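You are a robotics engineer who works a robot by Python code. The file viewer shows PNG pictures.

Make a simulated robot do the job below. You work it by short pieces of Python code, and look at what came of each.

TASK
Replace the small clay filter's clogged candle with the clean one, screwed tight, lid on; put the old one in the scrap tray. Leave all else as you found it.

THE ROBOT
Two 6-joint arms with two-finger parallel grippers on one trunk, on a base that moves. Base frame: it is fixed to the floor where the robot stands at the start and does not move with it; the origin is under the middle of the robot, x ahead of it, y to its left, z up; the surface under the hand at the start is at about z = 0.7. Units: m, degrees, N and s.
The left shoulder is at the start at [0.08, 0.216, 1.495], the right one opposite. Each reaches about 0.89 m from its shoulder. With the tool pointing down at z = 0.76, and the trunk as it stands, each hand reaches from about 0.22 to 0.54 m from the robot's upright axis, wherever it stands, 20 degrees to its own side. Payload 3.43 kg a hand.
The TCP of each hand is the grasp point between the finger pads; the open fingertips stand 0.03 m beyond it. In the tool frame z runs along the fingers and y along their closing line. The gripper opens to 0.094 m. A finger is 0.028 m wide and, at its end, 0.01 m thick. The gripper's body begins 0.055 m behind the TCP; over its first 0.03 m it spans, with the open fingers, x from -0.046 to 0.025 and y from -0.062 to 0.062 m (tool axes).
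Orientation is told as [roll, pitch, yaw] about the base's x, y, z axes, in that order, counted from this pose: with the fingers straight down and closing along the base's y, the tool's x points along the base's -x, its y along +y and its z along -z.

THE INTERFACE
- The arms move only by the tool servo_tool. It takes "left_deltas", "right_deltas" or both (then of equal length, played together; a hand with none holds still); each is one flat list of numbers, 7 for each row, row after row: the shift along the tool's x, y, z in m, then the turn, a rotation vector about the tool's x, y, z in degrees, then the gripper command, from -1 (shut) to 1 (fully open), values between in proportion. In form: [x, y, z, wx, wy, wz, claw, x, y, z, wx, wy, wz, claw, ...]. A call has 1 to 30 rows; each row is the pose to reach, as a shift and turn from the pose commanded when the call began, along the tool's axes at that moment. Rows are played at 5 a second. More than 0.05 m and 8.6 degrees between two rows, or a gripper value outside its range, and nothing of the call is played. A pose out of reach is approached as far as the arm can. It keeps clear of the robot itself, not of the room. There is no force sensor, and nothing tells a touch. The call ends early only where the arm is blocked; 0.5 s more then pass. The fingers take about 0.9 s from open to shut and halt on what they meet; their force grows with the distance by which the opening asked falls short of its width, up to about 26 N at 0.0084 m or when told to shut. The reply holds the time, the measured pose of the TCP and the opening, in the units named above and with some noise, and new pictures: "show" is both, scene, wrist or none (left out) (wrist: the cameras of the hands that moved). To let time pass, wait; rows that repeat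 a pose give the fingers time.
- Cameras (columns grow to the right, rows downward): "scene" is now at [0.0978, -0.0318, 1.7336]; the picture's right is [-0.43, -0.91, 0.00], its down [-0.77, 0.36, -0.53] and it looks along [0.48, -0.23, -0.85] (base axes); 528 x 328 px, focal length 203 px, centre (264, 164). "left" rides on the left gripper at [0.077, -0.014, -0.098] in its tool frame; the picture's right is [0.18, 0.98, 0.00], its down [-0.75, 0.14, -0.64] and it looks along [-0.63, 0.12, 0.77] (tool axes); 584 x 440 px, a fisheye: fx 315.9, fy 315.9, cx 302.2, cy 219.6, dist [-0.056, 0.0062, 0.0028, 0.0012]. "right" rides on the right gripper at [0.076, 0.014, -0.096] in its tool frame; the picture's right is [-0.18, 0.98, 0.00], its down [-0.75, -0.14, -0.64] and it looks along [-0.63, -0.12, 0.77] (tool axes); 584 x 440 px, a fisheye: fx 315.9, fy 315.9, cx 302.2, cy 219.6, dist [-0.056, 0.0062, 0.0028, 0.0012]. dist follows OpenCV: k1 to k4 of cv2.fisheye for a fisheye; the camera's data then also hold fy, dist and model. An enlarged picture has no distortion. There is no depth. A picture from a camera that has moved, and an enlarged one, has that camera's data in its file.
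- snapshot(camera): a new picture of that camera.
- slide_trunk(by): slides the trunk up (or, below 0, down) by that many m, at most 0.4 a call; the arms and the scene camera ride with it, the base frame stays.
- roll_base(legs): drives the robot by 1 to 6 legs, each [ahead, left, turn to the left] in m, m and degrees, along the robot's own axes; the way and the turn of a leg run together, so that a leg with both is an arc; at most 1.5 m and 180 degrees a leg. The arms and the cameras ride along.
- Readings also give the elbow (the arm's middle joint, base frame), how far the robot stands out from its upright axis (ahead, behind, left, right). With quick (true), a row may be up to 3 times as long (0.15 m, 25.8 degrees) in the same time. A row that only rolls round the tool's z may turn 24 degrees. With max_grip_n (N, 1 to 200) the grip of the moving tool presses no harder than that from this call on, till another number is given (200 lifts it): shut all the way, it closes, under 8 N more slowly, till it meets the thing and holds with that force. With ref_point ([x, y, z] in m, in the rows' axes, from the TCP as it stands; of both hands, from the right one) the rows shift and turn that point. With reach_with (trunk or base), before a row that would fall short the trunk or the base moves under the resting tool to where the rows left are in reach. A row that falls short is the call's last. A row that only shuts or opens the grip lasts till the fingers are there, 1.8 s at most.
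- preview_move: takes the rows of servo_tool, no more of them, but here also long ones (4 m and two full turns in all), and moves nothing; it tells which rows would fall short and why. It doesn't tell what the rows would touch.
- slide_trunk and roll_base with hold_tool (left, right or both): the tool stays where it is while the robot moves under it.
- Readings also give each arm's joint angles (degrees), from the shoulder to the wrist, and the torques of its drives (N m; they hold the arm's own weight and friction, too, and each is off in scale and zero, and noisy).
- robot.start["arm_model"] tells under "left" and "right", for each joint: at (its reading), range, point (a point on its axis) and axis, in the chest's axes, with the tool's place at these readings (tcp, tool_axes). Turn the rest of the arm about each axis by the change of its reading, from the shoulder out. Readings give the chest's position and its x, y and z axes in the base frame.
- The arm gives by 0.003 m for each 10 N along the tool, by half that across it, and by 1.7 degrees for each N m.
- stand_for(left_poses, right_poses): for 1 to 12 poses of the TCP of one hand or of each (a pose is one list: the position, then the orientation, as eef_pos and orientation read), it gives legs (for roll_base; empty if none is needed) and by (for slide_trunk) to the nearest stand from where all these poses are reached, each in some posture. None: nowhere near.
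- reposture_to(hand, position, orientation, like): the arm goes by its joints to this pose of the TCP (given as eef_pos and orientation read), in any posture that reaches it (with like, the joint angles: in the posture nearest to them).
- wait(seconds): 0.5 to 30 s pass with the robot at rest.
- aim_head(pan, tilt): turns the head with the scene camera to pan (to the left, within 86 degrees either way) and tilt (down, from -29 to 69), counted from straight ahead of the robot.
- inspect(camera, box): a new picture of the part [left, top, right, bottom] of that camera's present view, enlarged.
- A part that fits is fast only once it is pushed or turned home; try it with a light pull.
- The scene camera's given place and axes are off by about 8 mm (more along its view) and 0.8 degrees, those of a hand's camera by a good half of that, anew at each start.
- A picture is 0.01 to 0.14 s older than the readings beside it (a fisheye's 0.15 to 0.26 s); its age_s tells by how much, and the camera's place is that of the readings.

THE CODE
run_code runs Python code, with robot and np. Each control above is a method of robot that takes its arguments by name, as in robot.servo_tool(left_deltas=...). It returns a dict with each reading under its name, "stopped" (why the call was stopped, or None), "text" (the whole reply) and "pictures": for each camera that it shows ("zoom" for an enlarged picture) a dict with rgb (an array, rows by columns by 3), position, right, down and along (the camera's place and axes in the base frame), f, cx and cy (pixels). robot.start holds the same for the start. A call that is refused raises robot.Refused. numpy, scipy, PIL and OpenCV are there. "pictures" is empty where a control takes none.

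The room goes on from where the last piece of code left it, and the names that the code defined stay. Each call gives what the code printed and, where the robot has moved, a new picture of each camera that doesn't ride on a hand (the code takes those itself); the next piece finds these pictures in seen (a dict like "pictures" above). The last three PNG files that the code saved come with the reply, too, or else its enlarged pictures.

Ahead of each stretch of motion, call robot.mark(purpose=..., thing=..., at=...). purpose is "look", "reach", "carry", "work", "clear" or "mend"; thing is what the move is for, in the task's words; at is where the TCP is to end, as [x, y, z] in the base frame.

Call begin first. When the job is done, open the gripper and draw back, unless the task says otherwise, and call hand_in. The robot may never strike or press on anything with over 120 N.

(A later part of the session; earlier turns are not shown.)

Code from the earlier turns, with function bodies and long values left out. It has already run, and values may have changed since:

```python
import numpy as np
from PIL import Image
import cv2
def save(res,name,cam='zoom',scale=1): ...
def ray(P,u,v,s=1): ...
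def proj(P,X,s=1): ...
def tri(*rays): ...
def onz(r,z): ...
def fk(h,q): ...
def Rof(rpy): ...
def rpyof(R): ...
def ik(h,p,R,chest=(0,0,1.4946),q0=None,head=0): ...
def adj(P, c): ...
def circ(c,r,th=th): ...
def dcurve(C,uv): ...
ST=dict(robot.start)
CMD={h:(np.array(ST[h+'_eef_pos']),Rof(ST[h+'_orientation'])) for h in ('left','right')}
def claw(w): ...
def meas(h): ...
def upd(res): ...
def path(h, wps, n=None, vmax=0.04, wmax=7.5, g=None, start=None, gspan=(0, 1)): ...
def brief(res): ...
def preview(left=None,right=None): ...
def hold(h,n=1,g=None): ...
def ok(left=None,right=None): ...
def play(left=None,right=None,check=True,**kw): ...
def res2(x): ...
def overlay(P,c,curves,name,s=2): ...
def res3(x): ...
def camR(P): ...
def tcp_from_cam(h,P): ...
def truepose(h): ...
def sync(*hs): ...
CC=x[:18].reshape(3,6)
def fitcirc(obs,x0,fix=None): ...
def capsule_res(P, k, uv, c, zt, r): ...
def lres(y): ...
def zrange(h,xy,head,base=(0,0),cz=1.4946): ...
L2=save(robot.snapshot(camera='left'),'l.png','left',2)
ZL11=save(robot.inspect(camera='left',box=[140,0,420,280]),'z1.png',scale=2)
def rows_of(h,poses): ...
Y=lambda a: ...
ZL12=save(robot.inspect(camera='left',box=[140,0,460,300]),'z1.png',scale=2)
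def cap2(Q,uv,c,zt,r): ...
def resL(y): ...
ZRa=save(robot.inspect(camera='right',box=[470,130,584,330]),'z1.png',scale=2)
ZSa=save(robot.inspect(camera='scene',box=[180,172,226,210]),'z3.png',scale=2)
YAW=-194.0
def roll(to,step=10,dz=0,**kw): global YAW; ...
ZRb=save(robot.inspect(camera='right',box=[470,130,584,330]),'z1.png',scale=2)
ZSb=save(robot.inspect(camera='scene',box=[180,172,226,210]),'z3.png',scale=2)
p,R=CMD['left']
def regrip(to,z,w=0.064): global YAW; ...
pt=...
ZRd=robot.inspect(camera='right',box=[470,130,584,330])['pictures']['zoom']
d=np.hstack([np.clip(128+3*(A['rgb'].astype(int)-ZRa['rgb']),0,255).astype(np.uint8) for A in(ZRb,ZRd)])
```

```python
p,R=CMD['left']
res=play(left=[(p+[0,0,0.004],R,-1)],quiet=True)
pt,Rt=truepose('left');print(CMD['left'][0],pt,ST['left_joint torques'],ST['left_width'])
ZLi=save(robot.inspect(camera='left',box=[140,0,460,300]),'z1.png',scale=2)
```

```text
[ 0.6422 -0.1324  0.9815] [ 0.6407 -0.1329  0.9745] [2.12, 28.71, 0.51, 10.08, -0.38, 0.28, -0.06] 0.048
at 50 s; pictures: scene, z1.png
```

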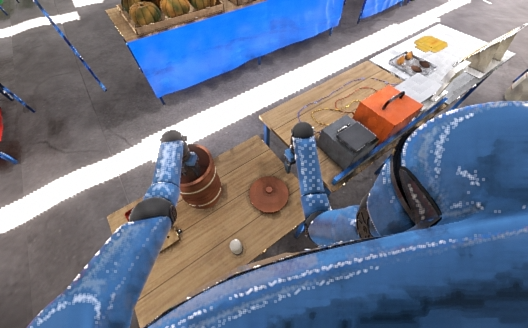

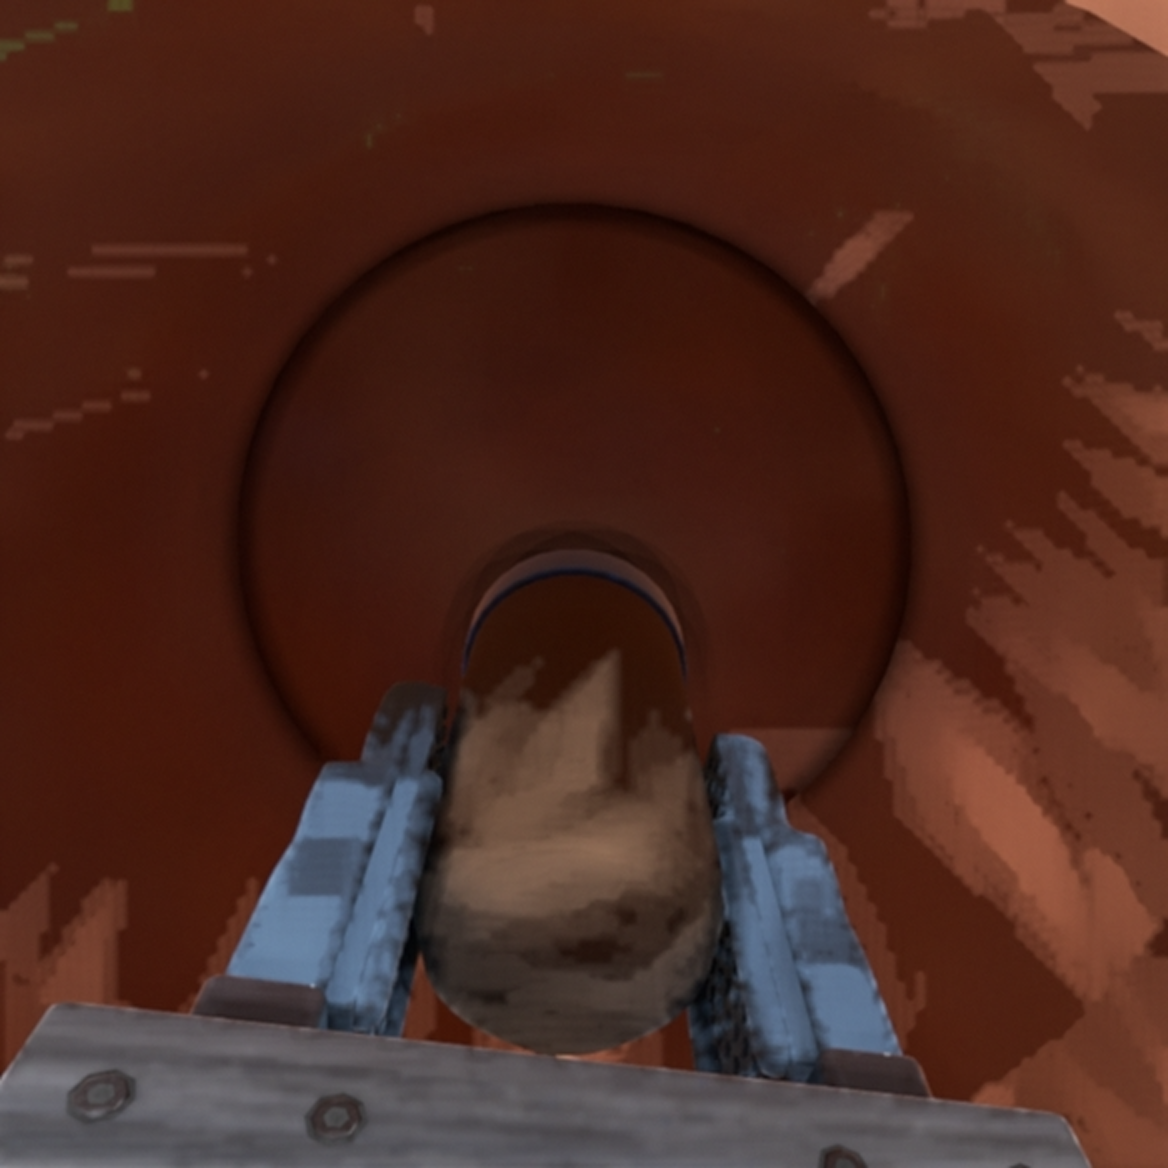

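```python
regrip(-194,0.9755)
roll(-162,step=8,dz=0.005)
for to in (-100,-20,60,132):
    roll(to,step=16)
    pt,Rt=truepose('left')
    if pt[2]>CMD['left'][0][2]-0.0022 and ST['left_joint torques'][1]<24: break
print(CMD['left'][0],YAW)
ZLj=save(robot.inspect(camera='left',box=[140,0,460,300]),'z1.png',scale=2)
```

```text
regrip -194 t 55.4 [ 0.6417 -0.1314  0.9757] [  0.09   0.09 166.16] w 0.0478 tq [0.92, 19.99, 1.25, 5.64, -0.1, 0.02, 0.04] None
yaw -162 t 56.6 [ 0.64   -0.1315  0.9738] [   0.11   -0.01 -161.81] w 0.0478 q7 -129.5 tq [1.72, 26.6, 1.01, 8.84, -0.25, -0.08, 0.07] None
yaw -100 t 57.7 [ 0.6402 -0.1327  0.9751] [  0.04  -0.08 -99.85] w 0.0478 q7 -67.6 tq [1.65, 26.75, 0.84, 10.39, -0.31, 0.33, 0.17] None
yaw -20 t 59.1 [ 0.6408 -0.1335  0.9762] [ -0.02   0.   -19.81] w 0.0476 q7 12.4 tq [1.54, 27.75, 0.85, 10.2, -0.23, 0.51, 0.09] None
yaw 60 t 60.6 [ 0.6413 -0.1325  0.9768] [ 0.14 -0.05 59.97] w 0.0476 q7 92.4 tq [2.14, 27.29, 1.02, 9.24, 0.06, 0.28, 0.05] None
yaw 132 t 62.0 [ 0.64   -0.1334  0.9767] [  0.03  -0.18 132.19] w 0.0476 q7 164.4 tq [2.41, 27.36, 0.42, 9.94, -0.26, 0.37, 0.05] None
[ 0.6422 -0.1324  0.9805] 132
at 62 s; pictures: scene, z1.png
```

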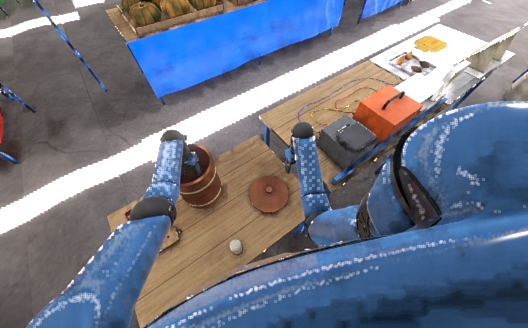

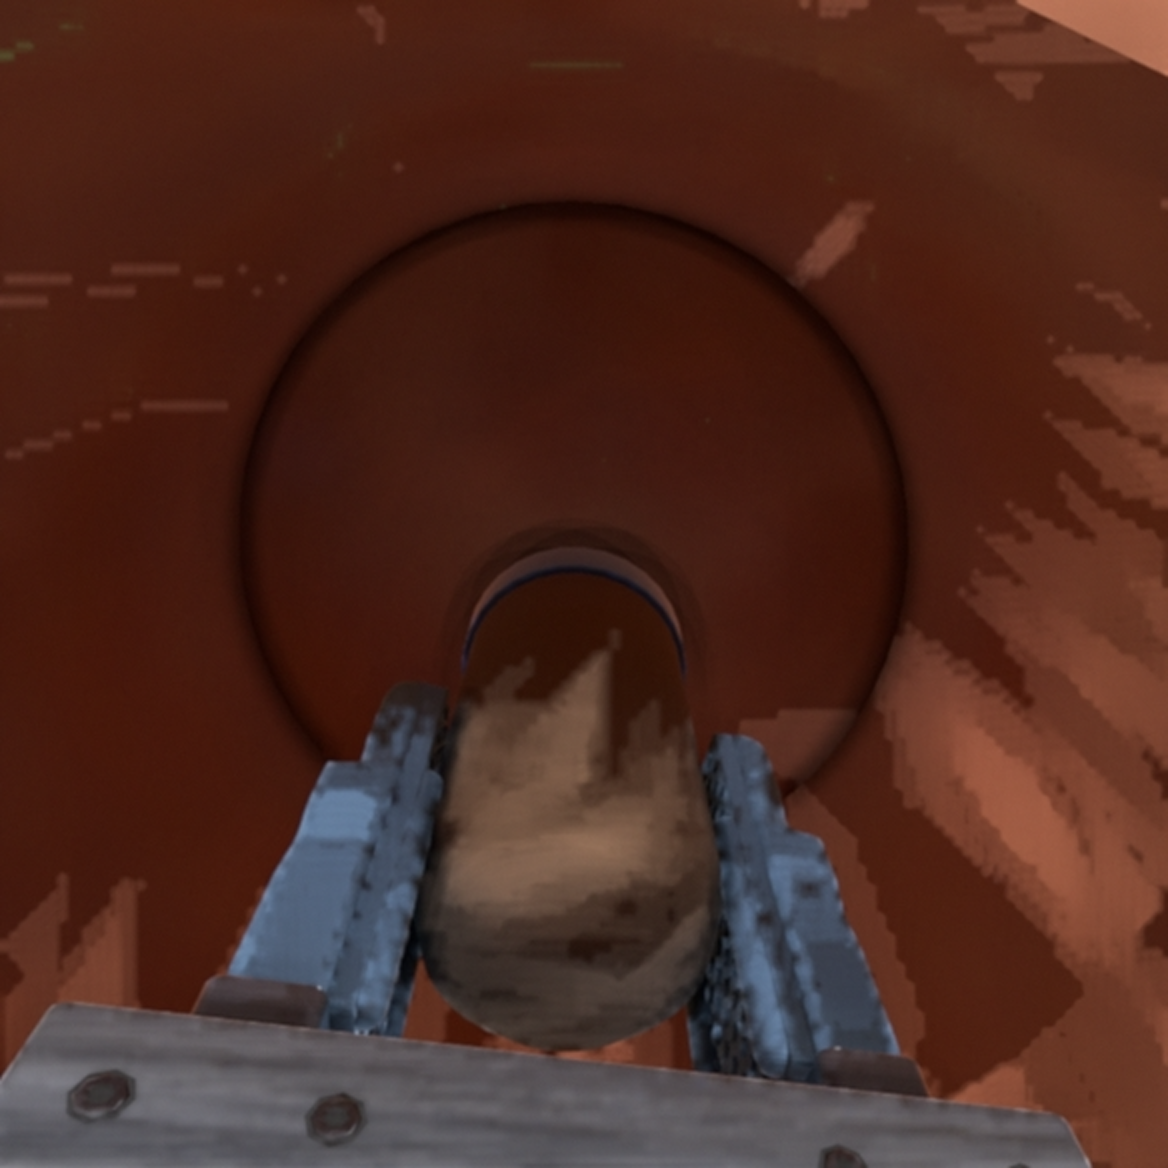

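```python
ZSc=robot.inspect(camera='scene',box=[180,172,226,210])['pictures']['zoom']
def br(im,g=0.5): return (255*(im/255.)**g).astype(np.uint8)
a=np.vstack([br(A['rgb'][:120,60:330]) for A in(ZSa,ZSb,ZSc)])
Image.fromarray(cv2.resize(a,None,fx=3,fy=3,interpolation=cv2.INTER_CUBIC)).save('z1.png')
ZRe=save(robot.inspect(camera='right',box=[470,130,584,330]),'z2.png',scale=2)
ZLk=robot.inspect(camera='left',box=[230,70,360,200])['pictures']['zoom']
Image.fromarray(cv2.resize(br(ZLk['rgb']),None,fx=2,fy=2,interpolation=cv2.INTER_CUBIC)).save('z3.png')
```

```text
at 62 s; pictures: z1.png, z2.png, z3.png
```

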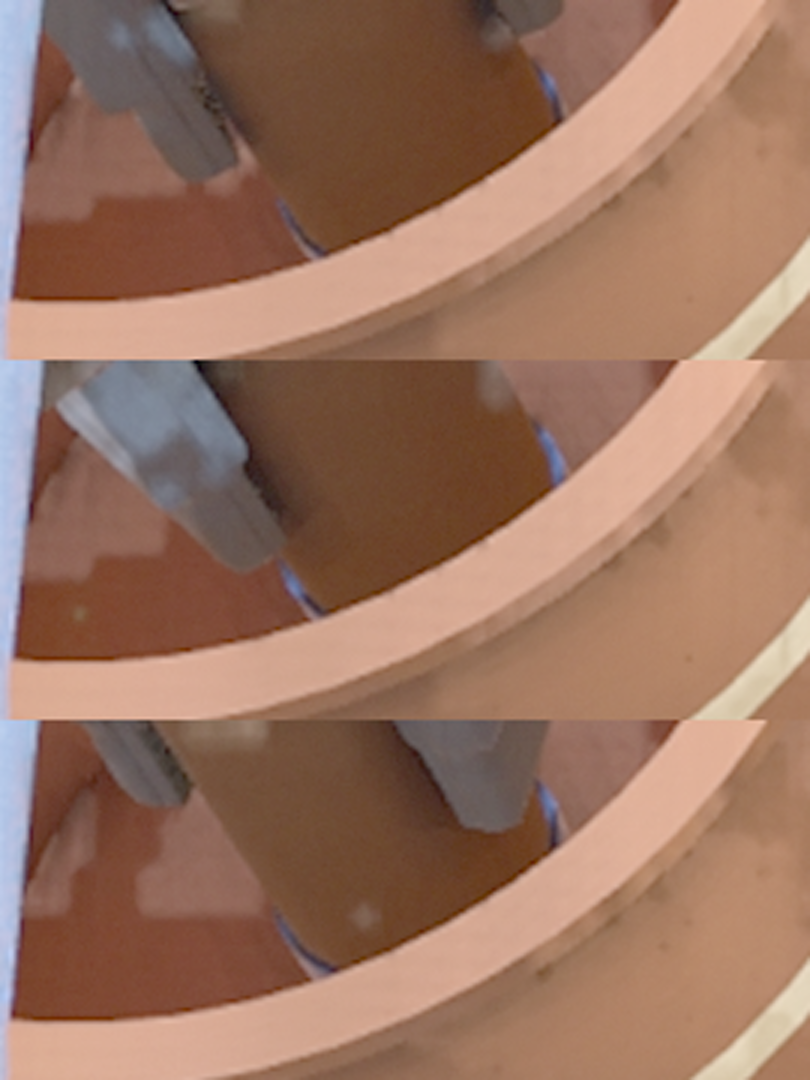

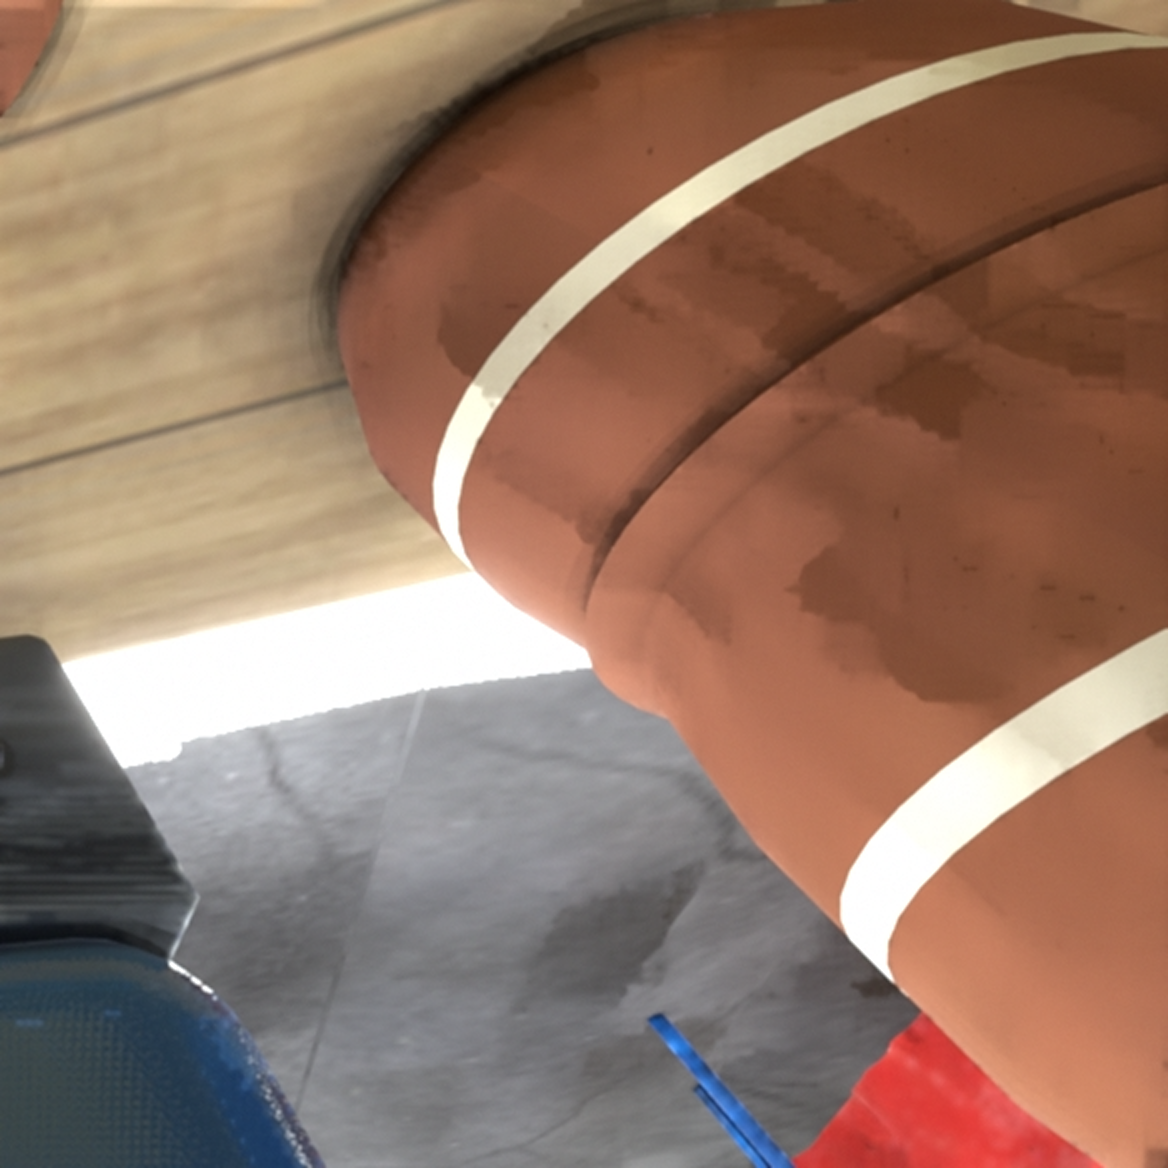

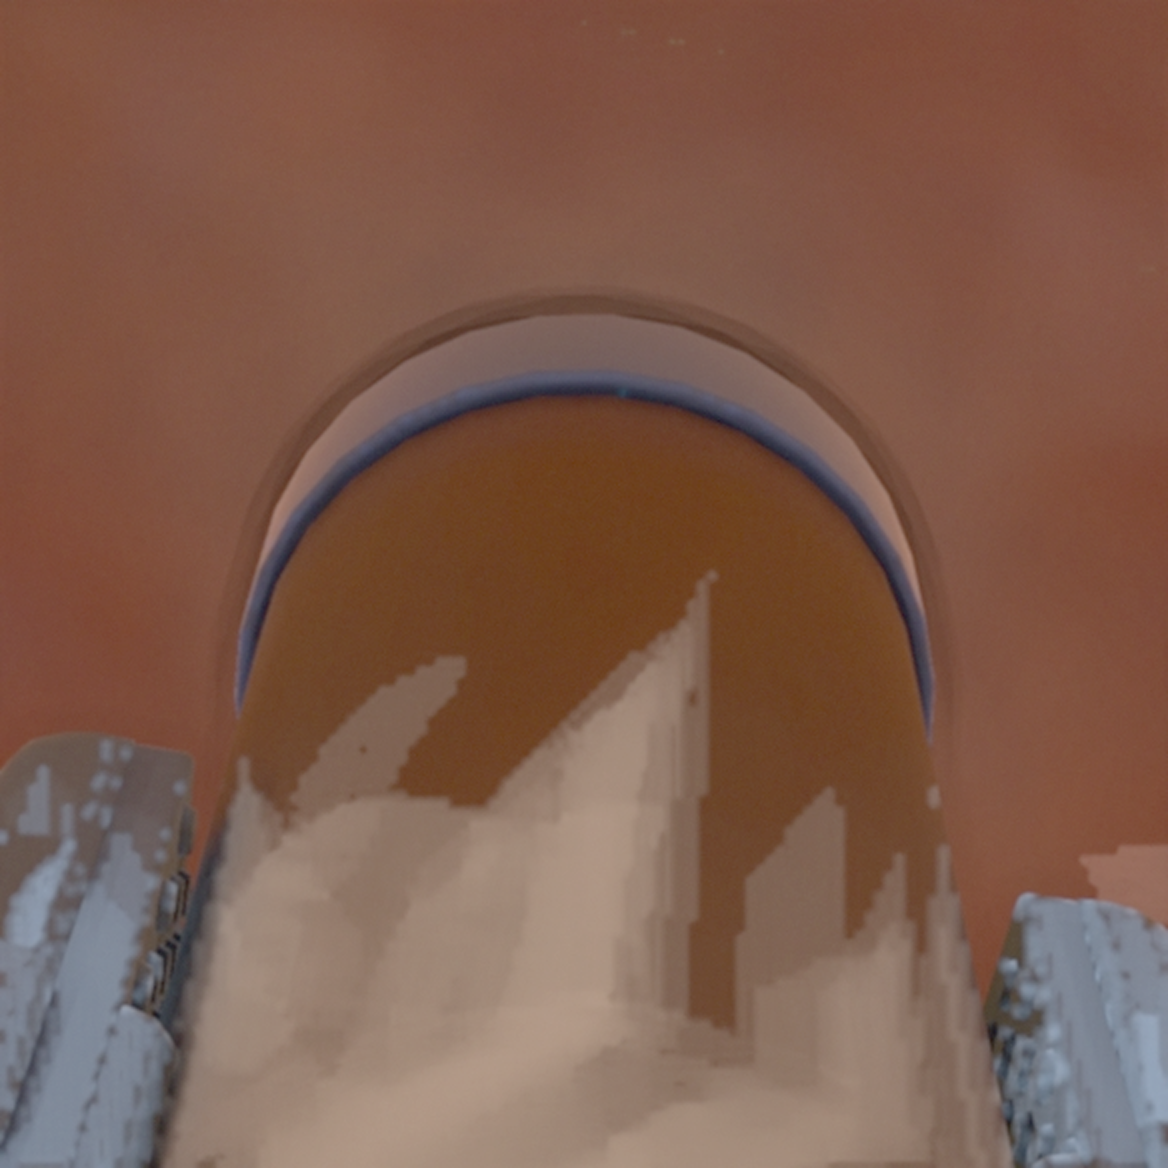

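```python
from scipy.ndimage import map_coordinates
def rimphase(P,k,c=(0.6424,-0.1317),z=1.0215,r0=0.094,plot=None,span=0.006):
    Q=adj(P,CC[k]);g=cv2.GaussianBlur(P['rgb'].astype(np.float32).sum(2),(0,0),0.8);H,W=g.shape
    A=[];Rr=[]
    rs=np.linspace(r0-span,r0+span,241)
    for a in np.radians(np.arange(0,360,0.25)):
        uv=proj(Q,np.stack([c[0]+rs*np.cos(a),c[1]+rs*np.sin(a),z+0*rs],1))
        if uv.min()<2 or uv[:,0].max()>W-3 or uv[:,1].max()>H-3: continue
        if (np.array([c[0]+r0*np.cos(a),c[1]+r0*np.sin(a),z])-Q['position'])@Q['along']<0: continue
        v=map_coordinates(g,[uv[:,1],uv[:,0]],order=1);lo,hi=v[:30].mean(),v[-30:].mean()
        if hi-lo<110 or v[:30].std()>12 or v[-30:].std()>12: continue
        A.append(a);Rr.append(rs[-1]-np.clip((v-lo)/(hi-lo),0,1).mean()*2*span)
    A=np.array(A);Rr=np.array(Rr);out=[]
    for n in(24,32,36,40,48,56,64):
        M=np.stack([np.ones_like(A)]+[f(j*A) for j in(1,2,3,4,n) for f in(np.cos,np.sin)],1);co=np.linalg.lstsq(M,Rr,rcond=1e-8)[0]
        out.append((n,round(np.hypot(*co[-2:])*1e3,3),round(np.degrees(np.arctan2(co[-1],co[-2]))/n%(360/n),2)))
    return len(A),max(out,key=lambda o:o[1]),out
print(rimphase(ZL11,1)[:2]);print(rimphase(ZL12,1)[:2])
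for box in([420,0,584,160],[0,0,160,160],[470,100,584,300]):
    P=robot.inspect(camera='left',box=box)['pictures']['zoom'];print(box,rimphase(P,1)[:2])
Image.fromarray(P['rgb']).save('z1.png')
```

```text
(966, (56, np.float64(0.103), np.float64(5.89)))
(722, (24, np.float64(0.08), np.float64(1.3)))
[420, 0, 584, 160] (113, (24, np.float64(0.451), np.float64(2.29)))
[0, 0, 160, 160] (191, (32, np.float64(0.069), np.float64(1.59)))
[470, 100, 584, 300] (91, (24, np.float64(3.611), np.float64(5.11)))
at 62 s; pictures: z1.png
```

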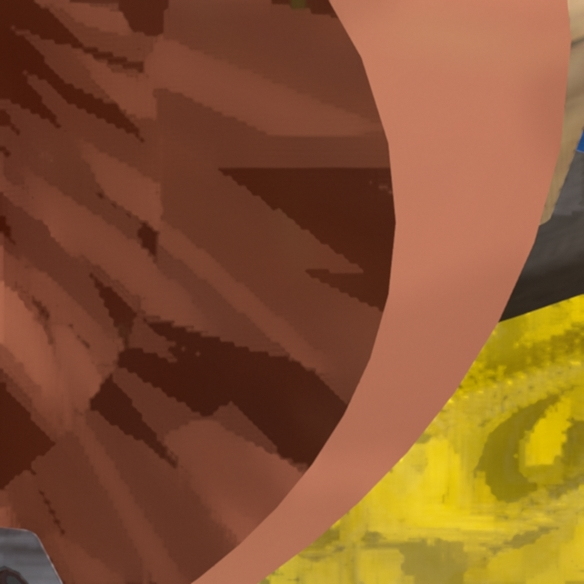

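```python
def az(P,uv,s,k=1,z=1.0215,c=(0.6424,-0.1317)):
    X=np.array([onz(ray(adj(P,CC[k]),u,v,s),z) for u,v in uv]);return np.degrees(np.arctan2(X[:,1]-c[1],X[:,0]-c[0])).round(1),np.hypot(X[:,1]-c[1],X[:,0]-c[0]).round(4)
a1=az(P,[(361,57),(388,144),(396,223),(388,294),(370,359),(345,414),(313,463)],1);print(a1,a1[0]%7.5)
def polyedge(P,k,c=(0.6424,-0.1317),z=1.0215,r0=0.094,span=0.005):
    Q=adj(P,CC[k]);im=P['rgb'].astype(np.float32);g=cv2.GaussianBlur(im[...,0],(0,0),0.7);H,W=g.shape;A=[];Rr=[];rs=np.linspace(r0-span,r0+span,401)
    for a in np.radians(np.arange(-180,180,0.25)):
        uv=proj(Q,np.stack([c[0]+rs*np.cos(a),c[1]+rs*np.sin(a),z+0*rs],1))
        if uv.min()<2 or uv[:,0].max()>W-3 or uv[:,1].max()>H-3: continue
        v=cv2.GaussianBlur(map_coordinates(g,[uv[:,1],uv[:,0]],order=3)[None],(0,0),4)[0];d=np.gradient(v);i=np.argmax(d)
        if v[-30:].mean()-v[:30].mean()<35: continue
        A.append(np.degrees(a));Rr.append(rs[i])
    return np.array(A),np.array(Rr)
import matplotlib;matplotlib.use('Agg');import matplotlib.pyplot as plt
fig,ax=plt.subplots(3,1,figsize=(14,9))
for a_,PP in zip(ax,(ZL11,ZL12,P)):
    A,Rr=polyedge(PP,1);a_.plot(A,Rr*1000,'.');a_.set_xlim(-180,180);m=np.median(Rr)*1000;a_.set_ylim(m-1.5,m+1.5);a_.grid()
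plt.savefig('z1.png')
```

```text
(array([ -78.6,  -85. ,  -91.4,  -97.6, -104. , -110. , -116.2]), array([0.0967, 0.0972, 0.0977, 0.0981, 0.0985, 0.099 , 0.0991])) [3.9 5.  6.1 7.4 1.  2.5 3.8]
Traceback (most recent call last):
  File "code38", line 14, in <module>
    import matplotlib;matplotlib.use('Agg');import matplotlib.pyplot as plt
    ^^^^^^^^^^^^^^^^^
ModuleNotFoundError: No module named 'matplotlib'
at 62 s; pictures: none, as the robot has not moved
```

```python
def stroke(z):
    regrip(-194,z)
    roll(-162,step=8,dz=0.006)
    for to in (-90,-20,60,132):
        roll(to,step=18)
        pt,Rt=truepose('left')
        if pt[2]>CMD['left'][0][2]-0.0022 and ST['left_joint torques'][1]<24.5: print('free?');break
    print(CMD['left'][0],YAW)
stroke(0.977)
ZLj=save(robot.inspect(camera='left',box=[140,0,460,300]),'z1.png',scale=2)
```

```text
regrip -194 t 67.8 [ 0.6408 -0.1318  0.9766] [  0.09  -0.39 165.84] w 0.0483 tq [1.54, 21.38, 1.16, 6.89, -0.16, 0.15, 0.05] None
yaw -162 t 69.0 [ 0.6402 -0.1322  0.976 ] [   0.03   -0.33 -161.87] w 0.0483 q7 -129.6 tq [0.83, 29.56, 1.42, 11.09, 0.29, -0.12, 0.17] None
yaw -90 t 70.3 [ 0.6395 -0.1334  0.9855] [  0.22  -0.44 -90.06] w 0.0483 q7 -57.9 tq [0.65, 21.37, 1.34, 6.26, -0.13, -0.16, 0.12] None
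free?
[ 0.6422 -0.1324  0.983 ] -90
at 70 s; pictures: scene, z1.png
```

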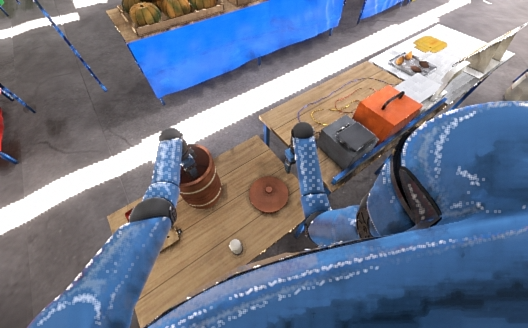

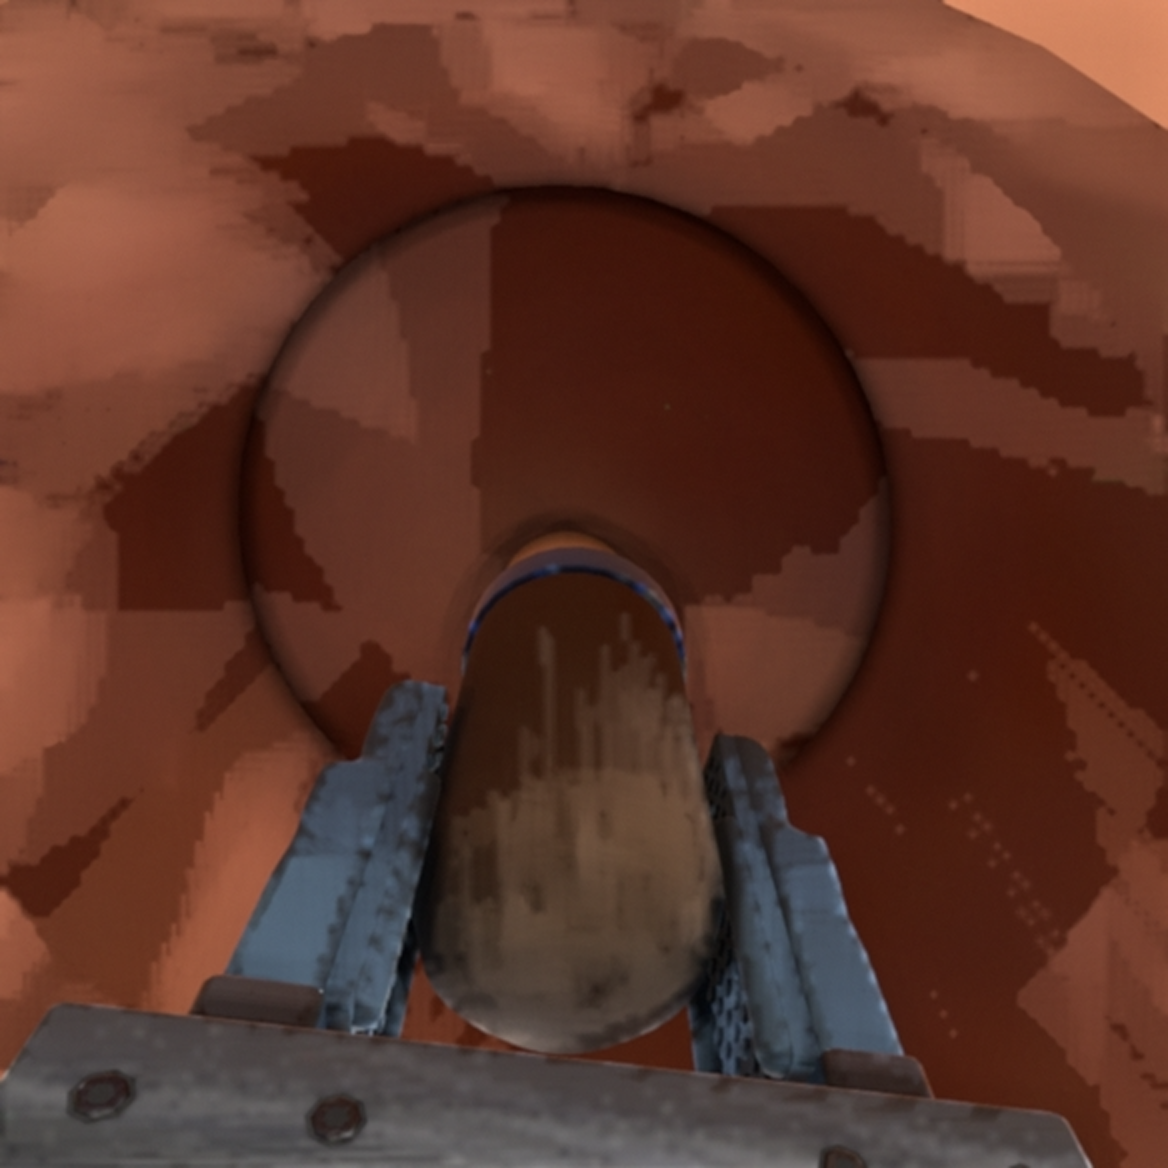

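```python
FREEPOSE=(pt.copy(),Rt.copy());ZREF=ZLj
robot.mark(purpose='carry',thing="the clogged candle",at=[0.745,0.135,0.795])
p,R=CMD['left']
pl=path('left',[([p[0],p[1],1.03],Y(-85)),([p[0]+0.003,p[1],1.148],Y(-60))],vmax=0.035)
res=play(left=pl)
pt,Rt=truepose('left');print(pt,rpyof(Rt))
Z9=save(robot.inspect(camera='scene',box=[165,125,240,200]),'z1.png',scale=2)
ZLm=save(robot.inspect(camera='left',box=[140,0,460,300]),'z2.png',scale=2)
ZRf=save(robot.inspect(camera='right',box=[500,230,584,400]),'z3.png',scale=2)
```

```text
t 72.0 stopped None
  left [0.6438, -0.1334, 1.1462] [0.0, 0.0, -60.0] w 0.0483 q [-14.8, 45.4, 0.0, 67.0, -0.1, -112.4, -27.8] tq [1.31, 21.74, 0.89, 7.07, -0.08, -0.05, 0.05]
  right [0.3345, -0.4729, 0.9992] [0.2, -0.2, -17.2] w 0.0625 q [19.7, 8.6, 0.0, 99.4, 0.2, -108.0, -19.8] tq [0.27, 11.29, 0.88, 6.51, -0.03, -0.1, 0.11]
  chest [0.0009, 0.0007, 1.4943] base [0.0003, 0.0022, -17.6]
[ 0.6424 -0.1339  1.1476] [  0.0371  -0.0041 -59.9041]
at 72 s; pictures: scene, z1.png, z2.png, z3.png
```

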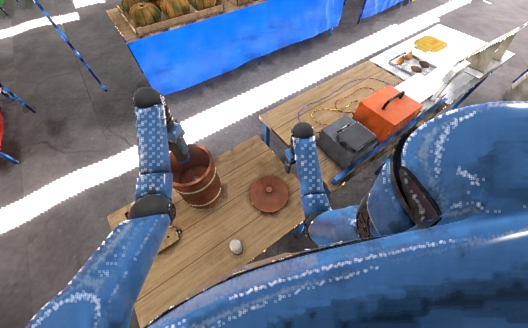

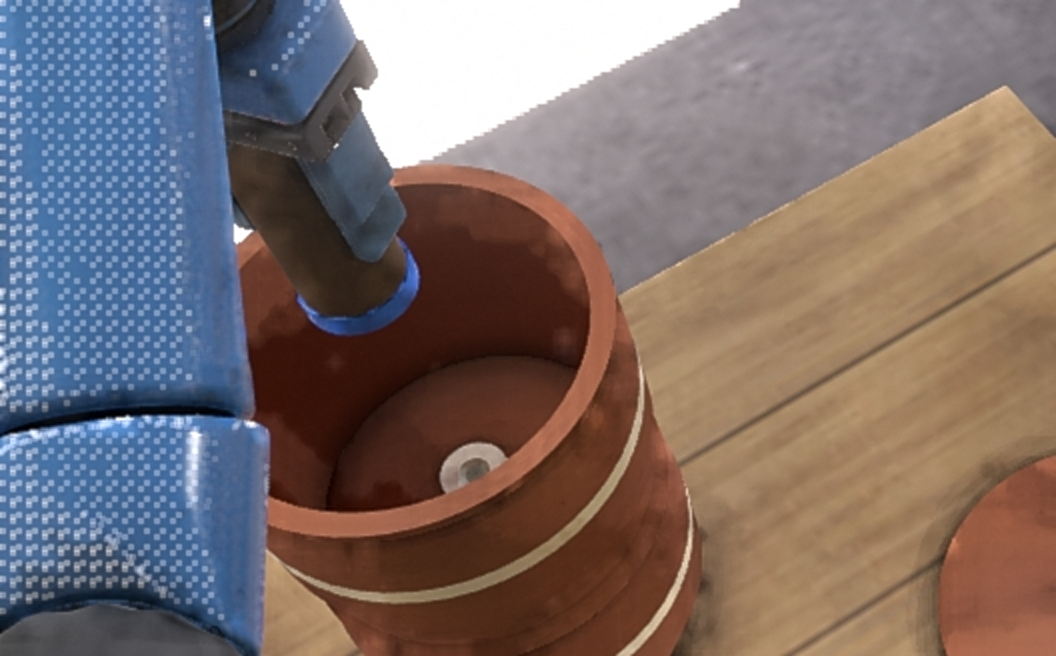

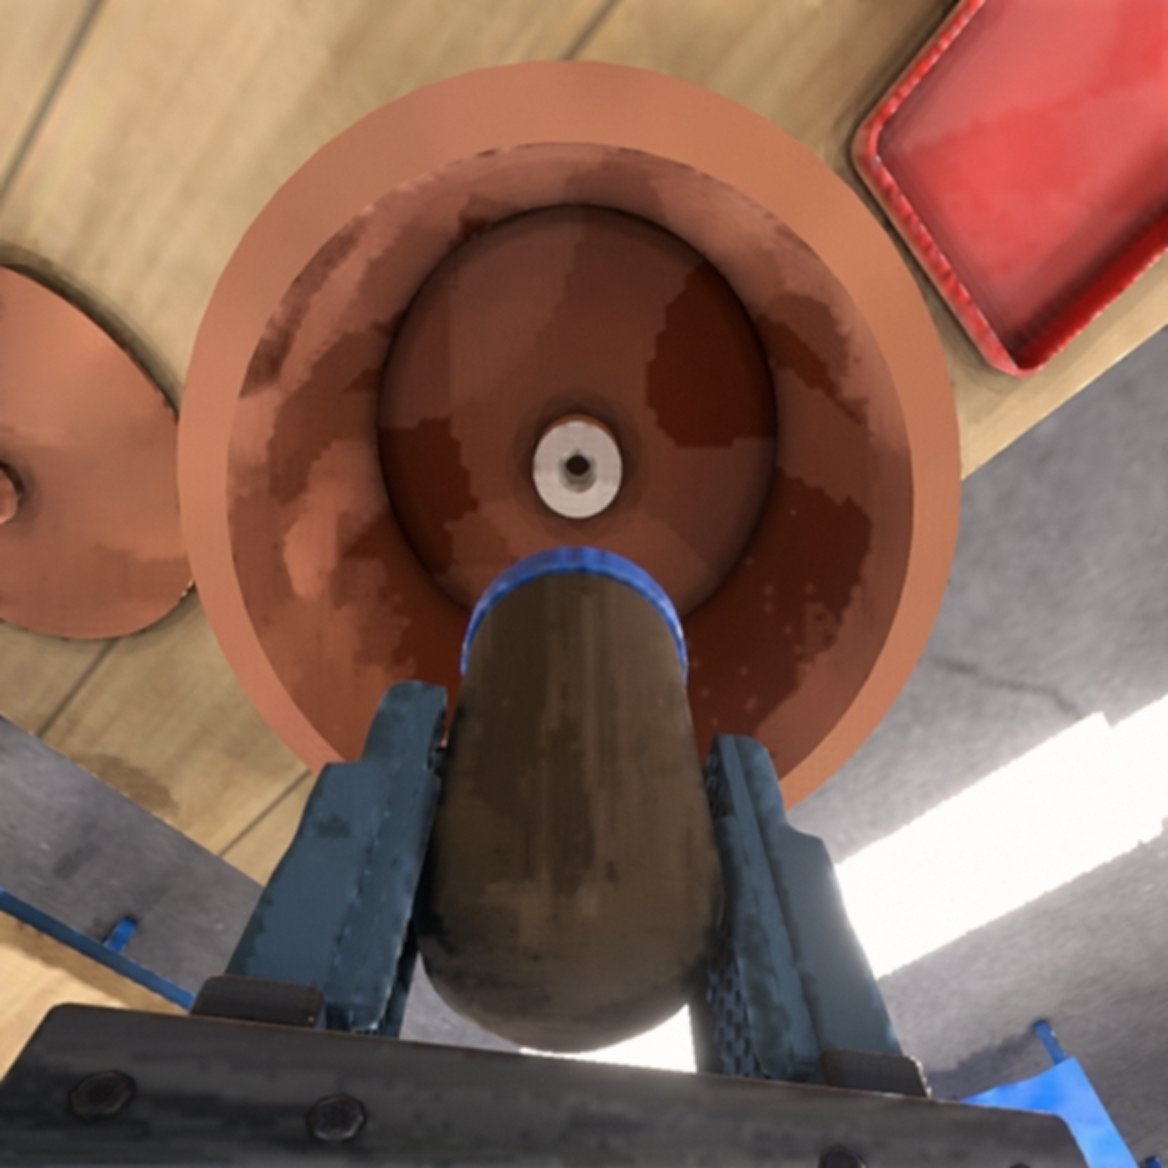

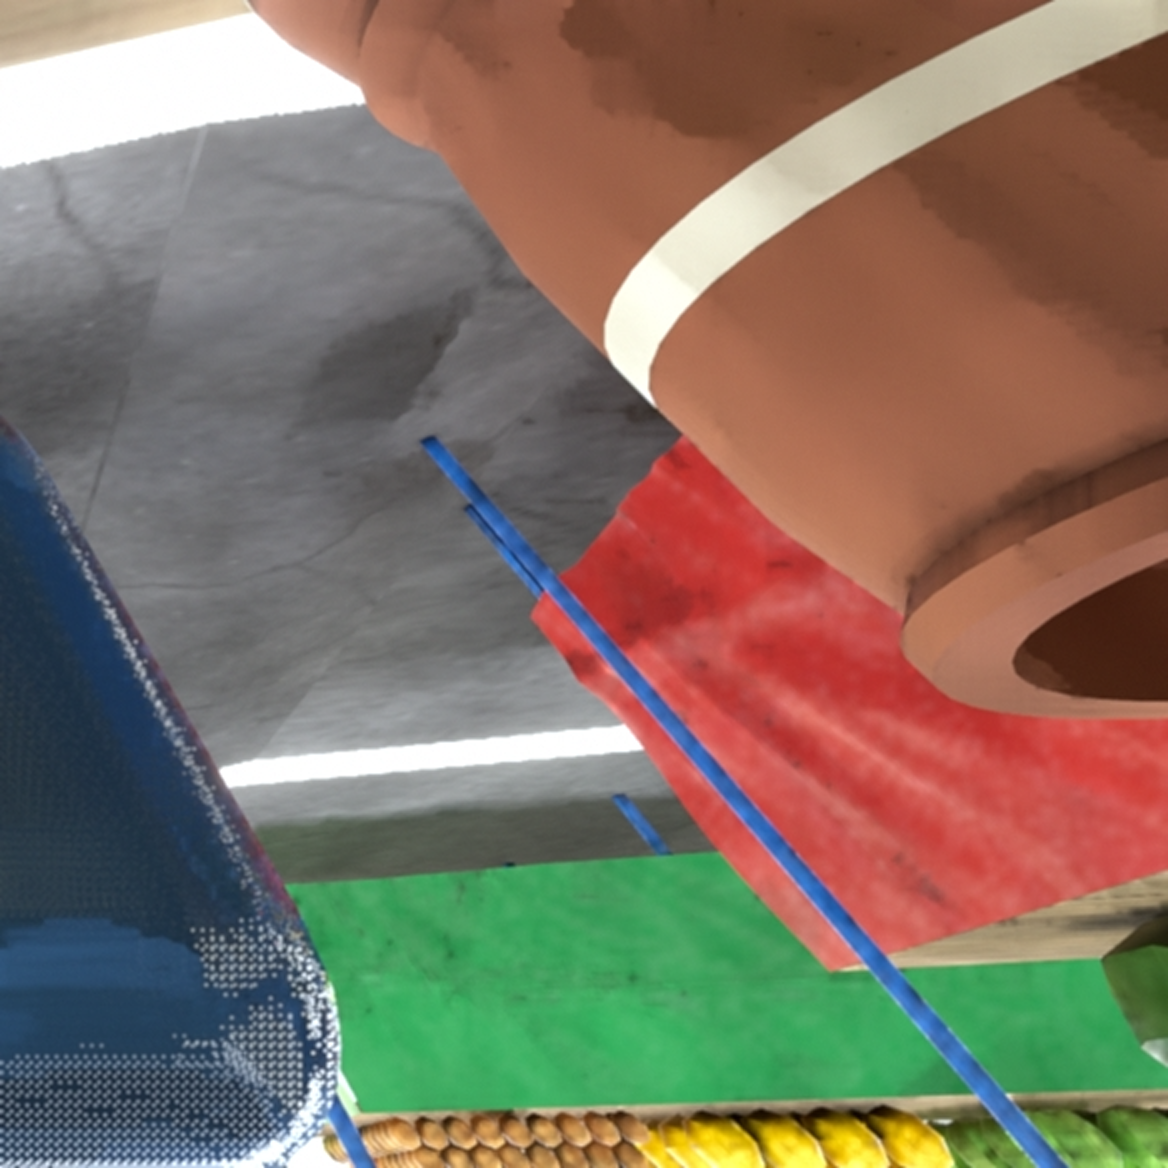

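```python
ZRg=save(robot.inspect(camera='right',box=[570,20,584,440]),'z1.png',scale=2)
print({a:b for a,b in ZRg.items() if a!='rgb'},proj(adj(ZRg,CC[2]),[[0.6424,-0.1339,1.046],[0.6424,-0.1339,1.02]],2))
ZLn=save(robot.inspect(camera='left',box=[270,40,330,100]),'z2.png',scale=2)
Z10=save(robot.inspect(camera='scene',box=[170,150,210,185]),'z3.png',scale=2)
```

```text
{'position': array([ 0.2672, -0.4368,  1.096 ]), 'right': array([0.4665, 0.8846, 0.0028]), 'down': array([ 0.6767, -0.3589,  0.6427]), 'along': array([ 0.5695, -0.2979, -0.766 ]), 'f': 136.1, 'cx': 291.8, 'cy': 291.8, 'age_s': 0.185} [[1289.9399  768.4808]
 [1215.9945  725.1584]]
at 72 s; pictures: z1.png, z2.png, z3.png
```

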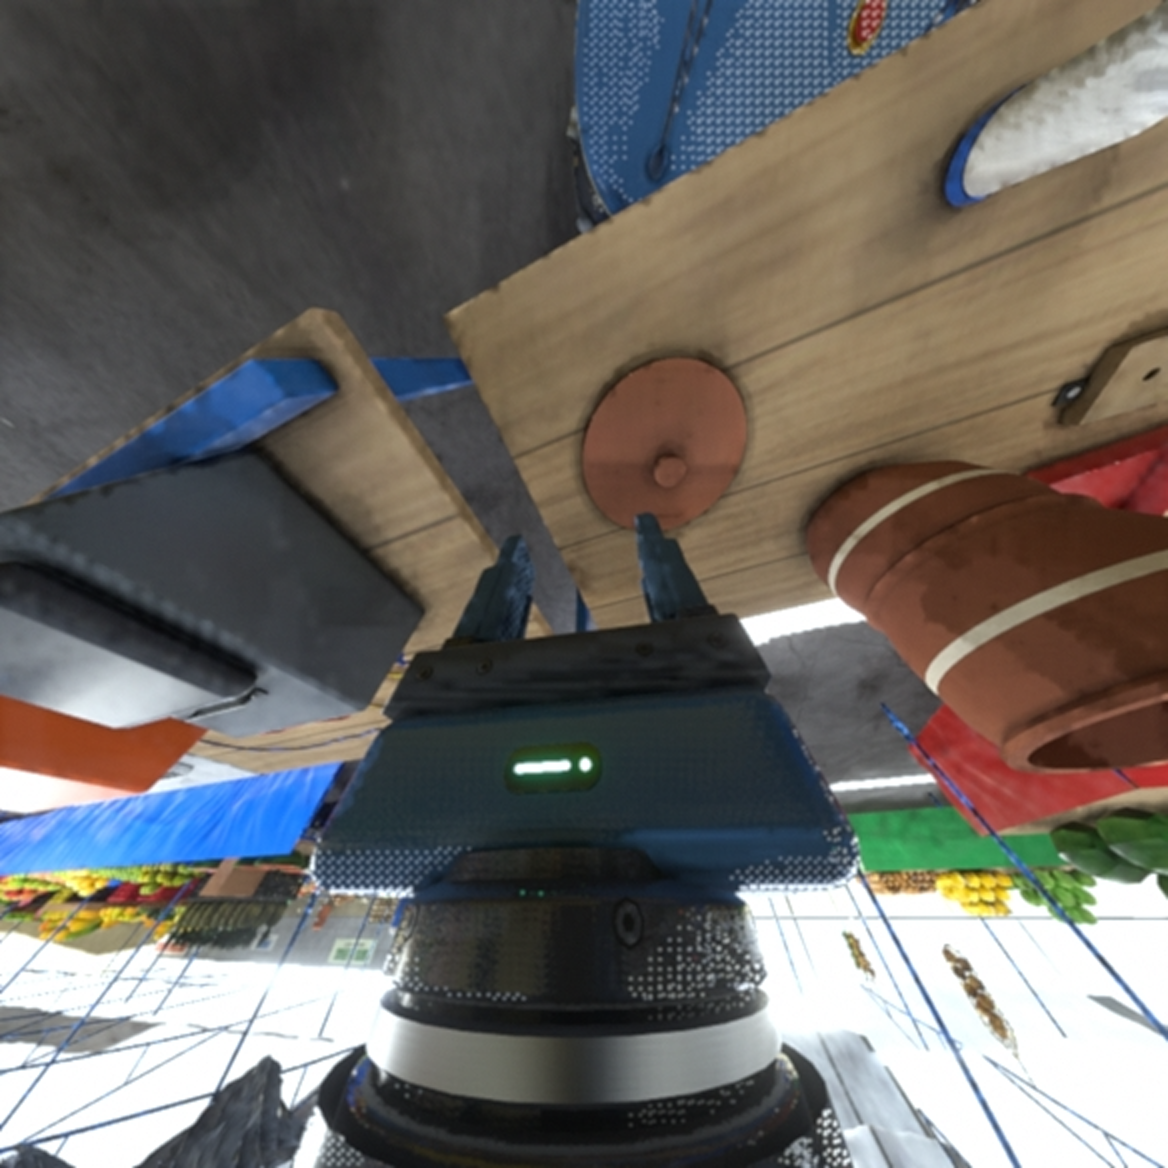

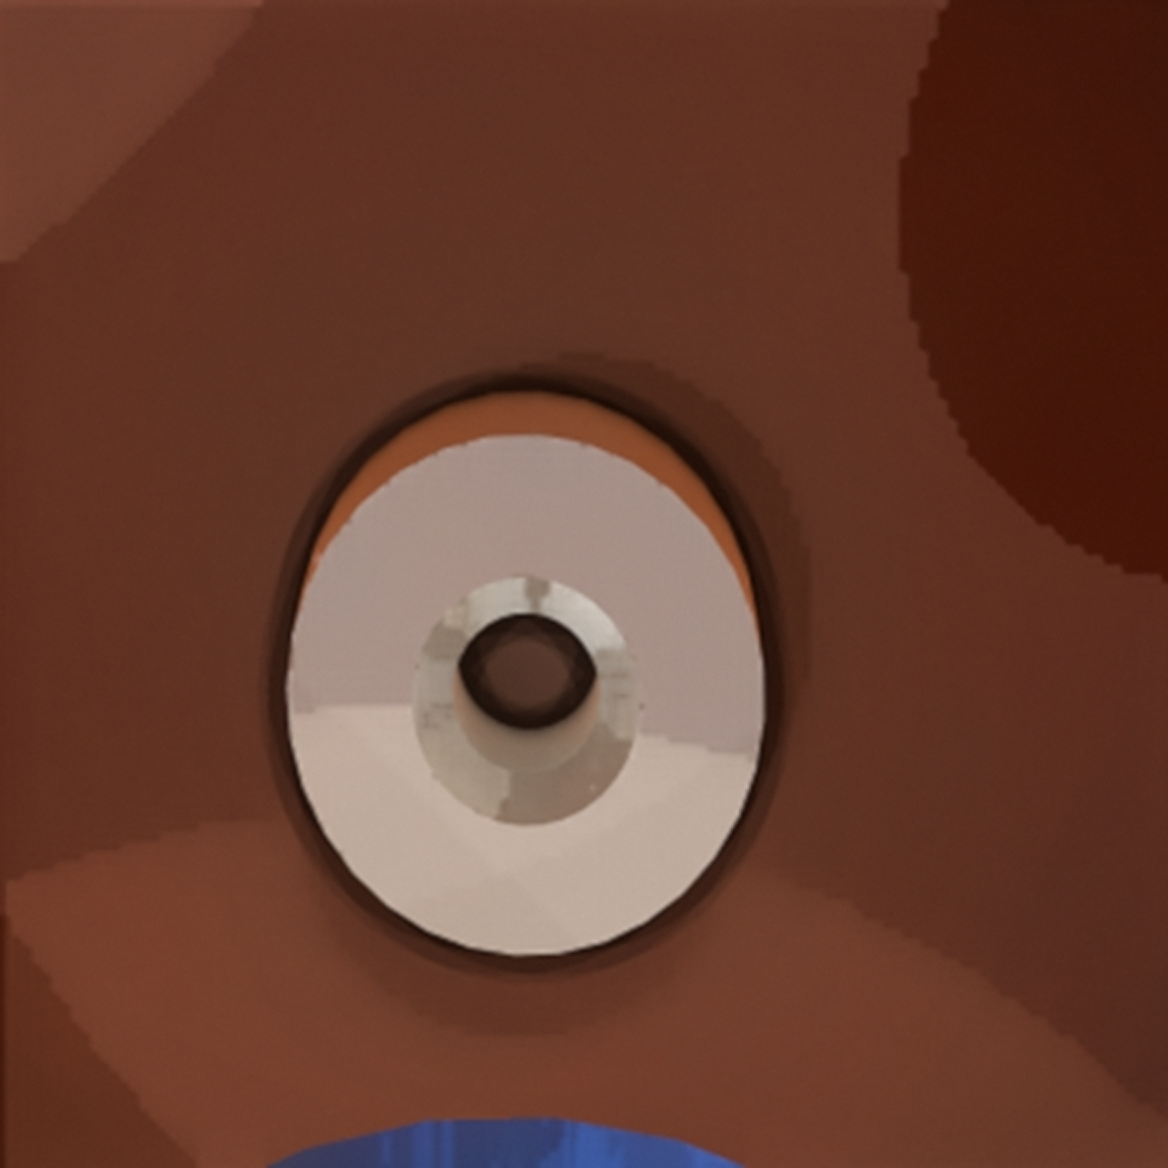

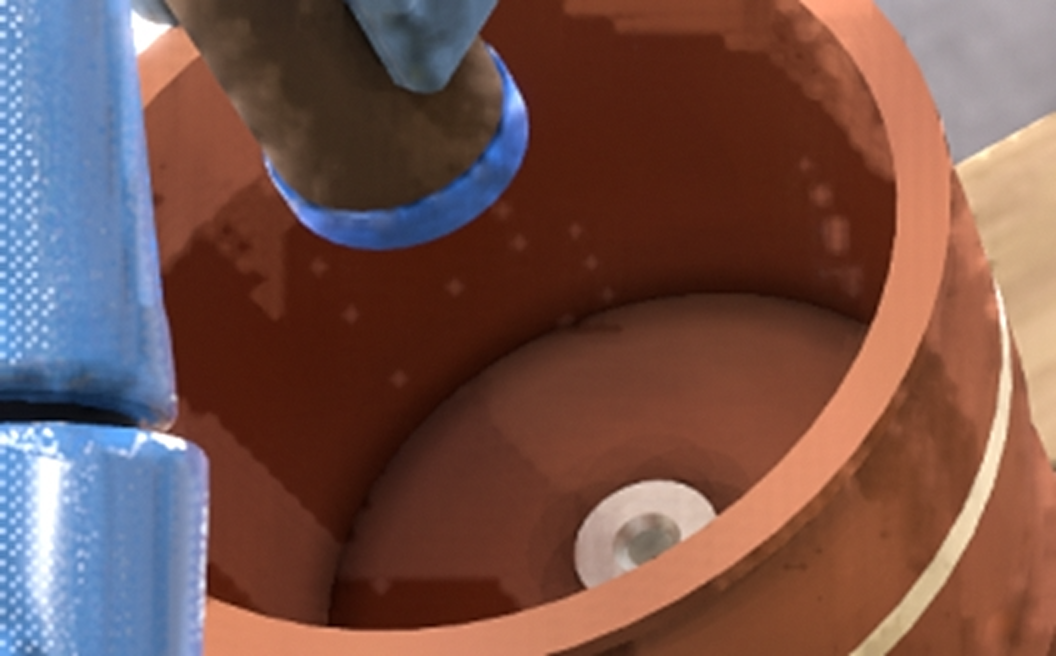

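```python
so=[(287,690),(300,600),(350,510),(440,452),(530,434),(620,456),(710,530),(755,620),(765,710),(735,830),(650,922),(530,955),(410,922),(320,820)]
sb=[(360,470),(440,410),(525,391),(620,415),(700,490)]
print('socket top',fitcirc([(ZLn,1,so),(Z10,0,[(574,550),(600,500),(660,479),(705,495),(583,582)])],[0.6424,-0.132,0.882,0.019]))
for z in(0.878,0.882,0.886): print(fitcirc([(ZLn,1,so)],[0.6424,-0.132,z,0.019],fix={2:z}))
print('socket foot',fitcirc([(ZLn,1,sb)],[0.6424,-0.132,0.8685,0.019],fix={2:0.8685}))
om=[(178,470),(200,320),(290,175),(430,83),(570,60),(720,92),(860,195),(940,340),(962,480),(935,620),(860,740),(215,640),(300,755)]
imm=[(227,490),(245,370),(320,245),(430,170),(560,142),(690,168),(810,250),(890,375),(913,500),(890,630),(820,735),(255,640),(320,735)]
print('rim',fitcirc([(ZLm,1,om)],[0.6424,-0.132,1.02,0.1066],fix={3:0.1066}),fitcirc([(ZLm,1,imm)],[0.6424,-0.132,1.02,0.0943],fix={3:0.0943}))
sk=[(462,660),(470,620),(495,580),(535,554),(577,546),(620,555),(660,587),(682,630)]
print('skirt foot',fitcirc([(ZLm,1,sk),(Z10,0,[(295,215),(330,241),(385,250),(450,235),(505,190),(528,130)])],[0.6424,-0.1339,1.046,0.027]),pt)
print('tray',[onz(ray(adj(L2,CC[1]),u,v,2),0.724) for u,v in((778,190),(982,200),(960,337),(830,341))],[onz(ray(adj(ZLm,CC[1]),u,v,2),0.724) for u,v in((866,150),(1022,370))])
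TR=np.array([0.745,0.13])
pl=path('left',[([0.668,-0.04,1.148],Y(-45)),([0.705,0.05,1.135],Y(-28)),([TR[0],TR[1],1.03],Y(-8))],vmax=0.036)
preview(left=pl)
```

```text
socket top (array([ 0.6395, -0.1321,  0.8916,  0.0179]), 0.27)
(array([ 0.6414, -0.1345,  0.878 ,  0.0186]), 0.19)
(array([ 0.6408, -0.1337,  0.882 ,  0.0184]), 0.19)
(array([ 0.6403, -0.133 ,  0.886 ,  0.0182]), 0.19)
socket foot (array([ 0.6397, -0.1328,  0.8685,  0.0173]), 0.08)
rim (array([ 0.6404, -0.1331,  1.0201,  0.1066]), 1.17) (array([ 0.6402, -0.1335,  1.0206,  0.0943]), 1.14)
skirt foot (array([ 0.6419, -0.1326,  1.0666,  0.0266]), 0.7) [ 0.6424 -0.1339  1.1476]
tray [array([0.6739, 0.0375, 0.724 ]), array([0.6786, 0.24  , 0.724 ]), array([0.8273, 0.2395, 0.724 ]), array([0.8244, 0.0917, 0.724 ])] [array([0.6757, 0.0396, 0.724 ]), array([0.8171, 0.0412, 0.724 ])]
left hand would fall short: row 4, 5 (row 4: joint 5 at its end (1 is at the shoulder); short by 0.012 m and 2.0 degrees; another posture of the arm reaches the last pose; with reach_with the robot looks for a place from which the rows are in reach)
at 72 s; pictures: scene
```

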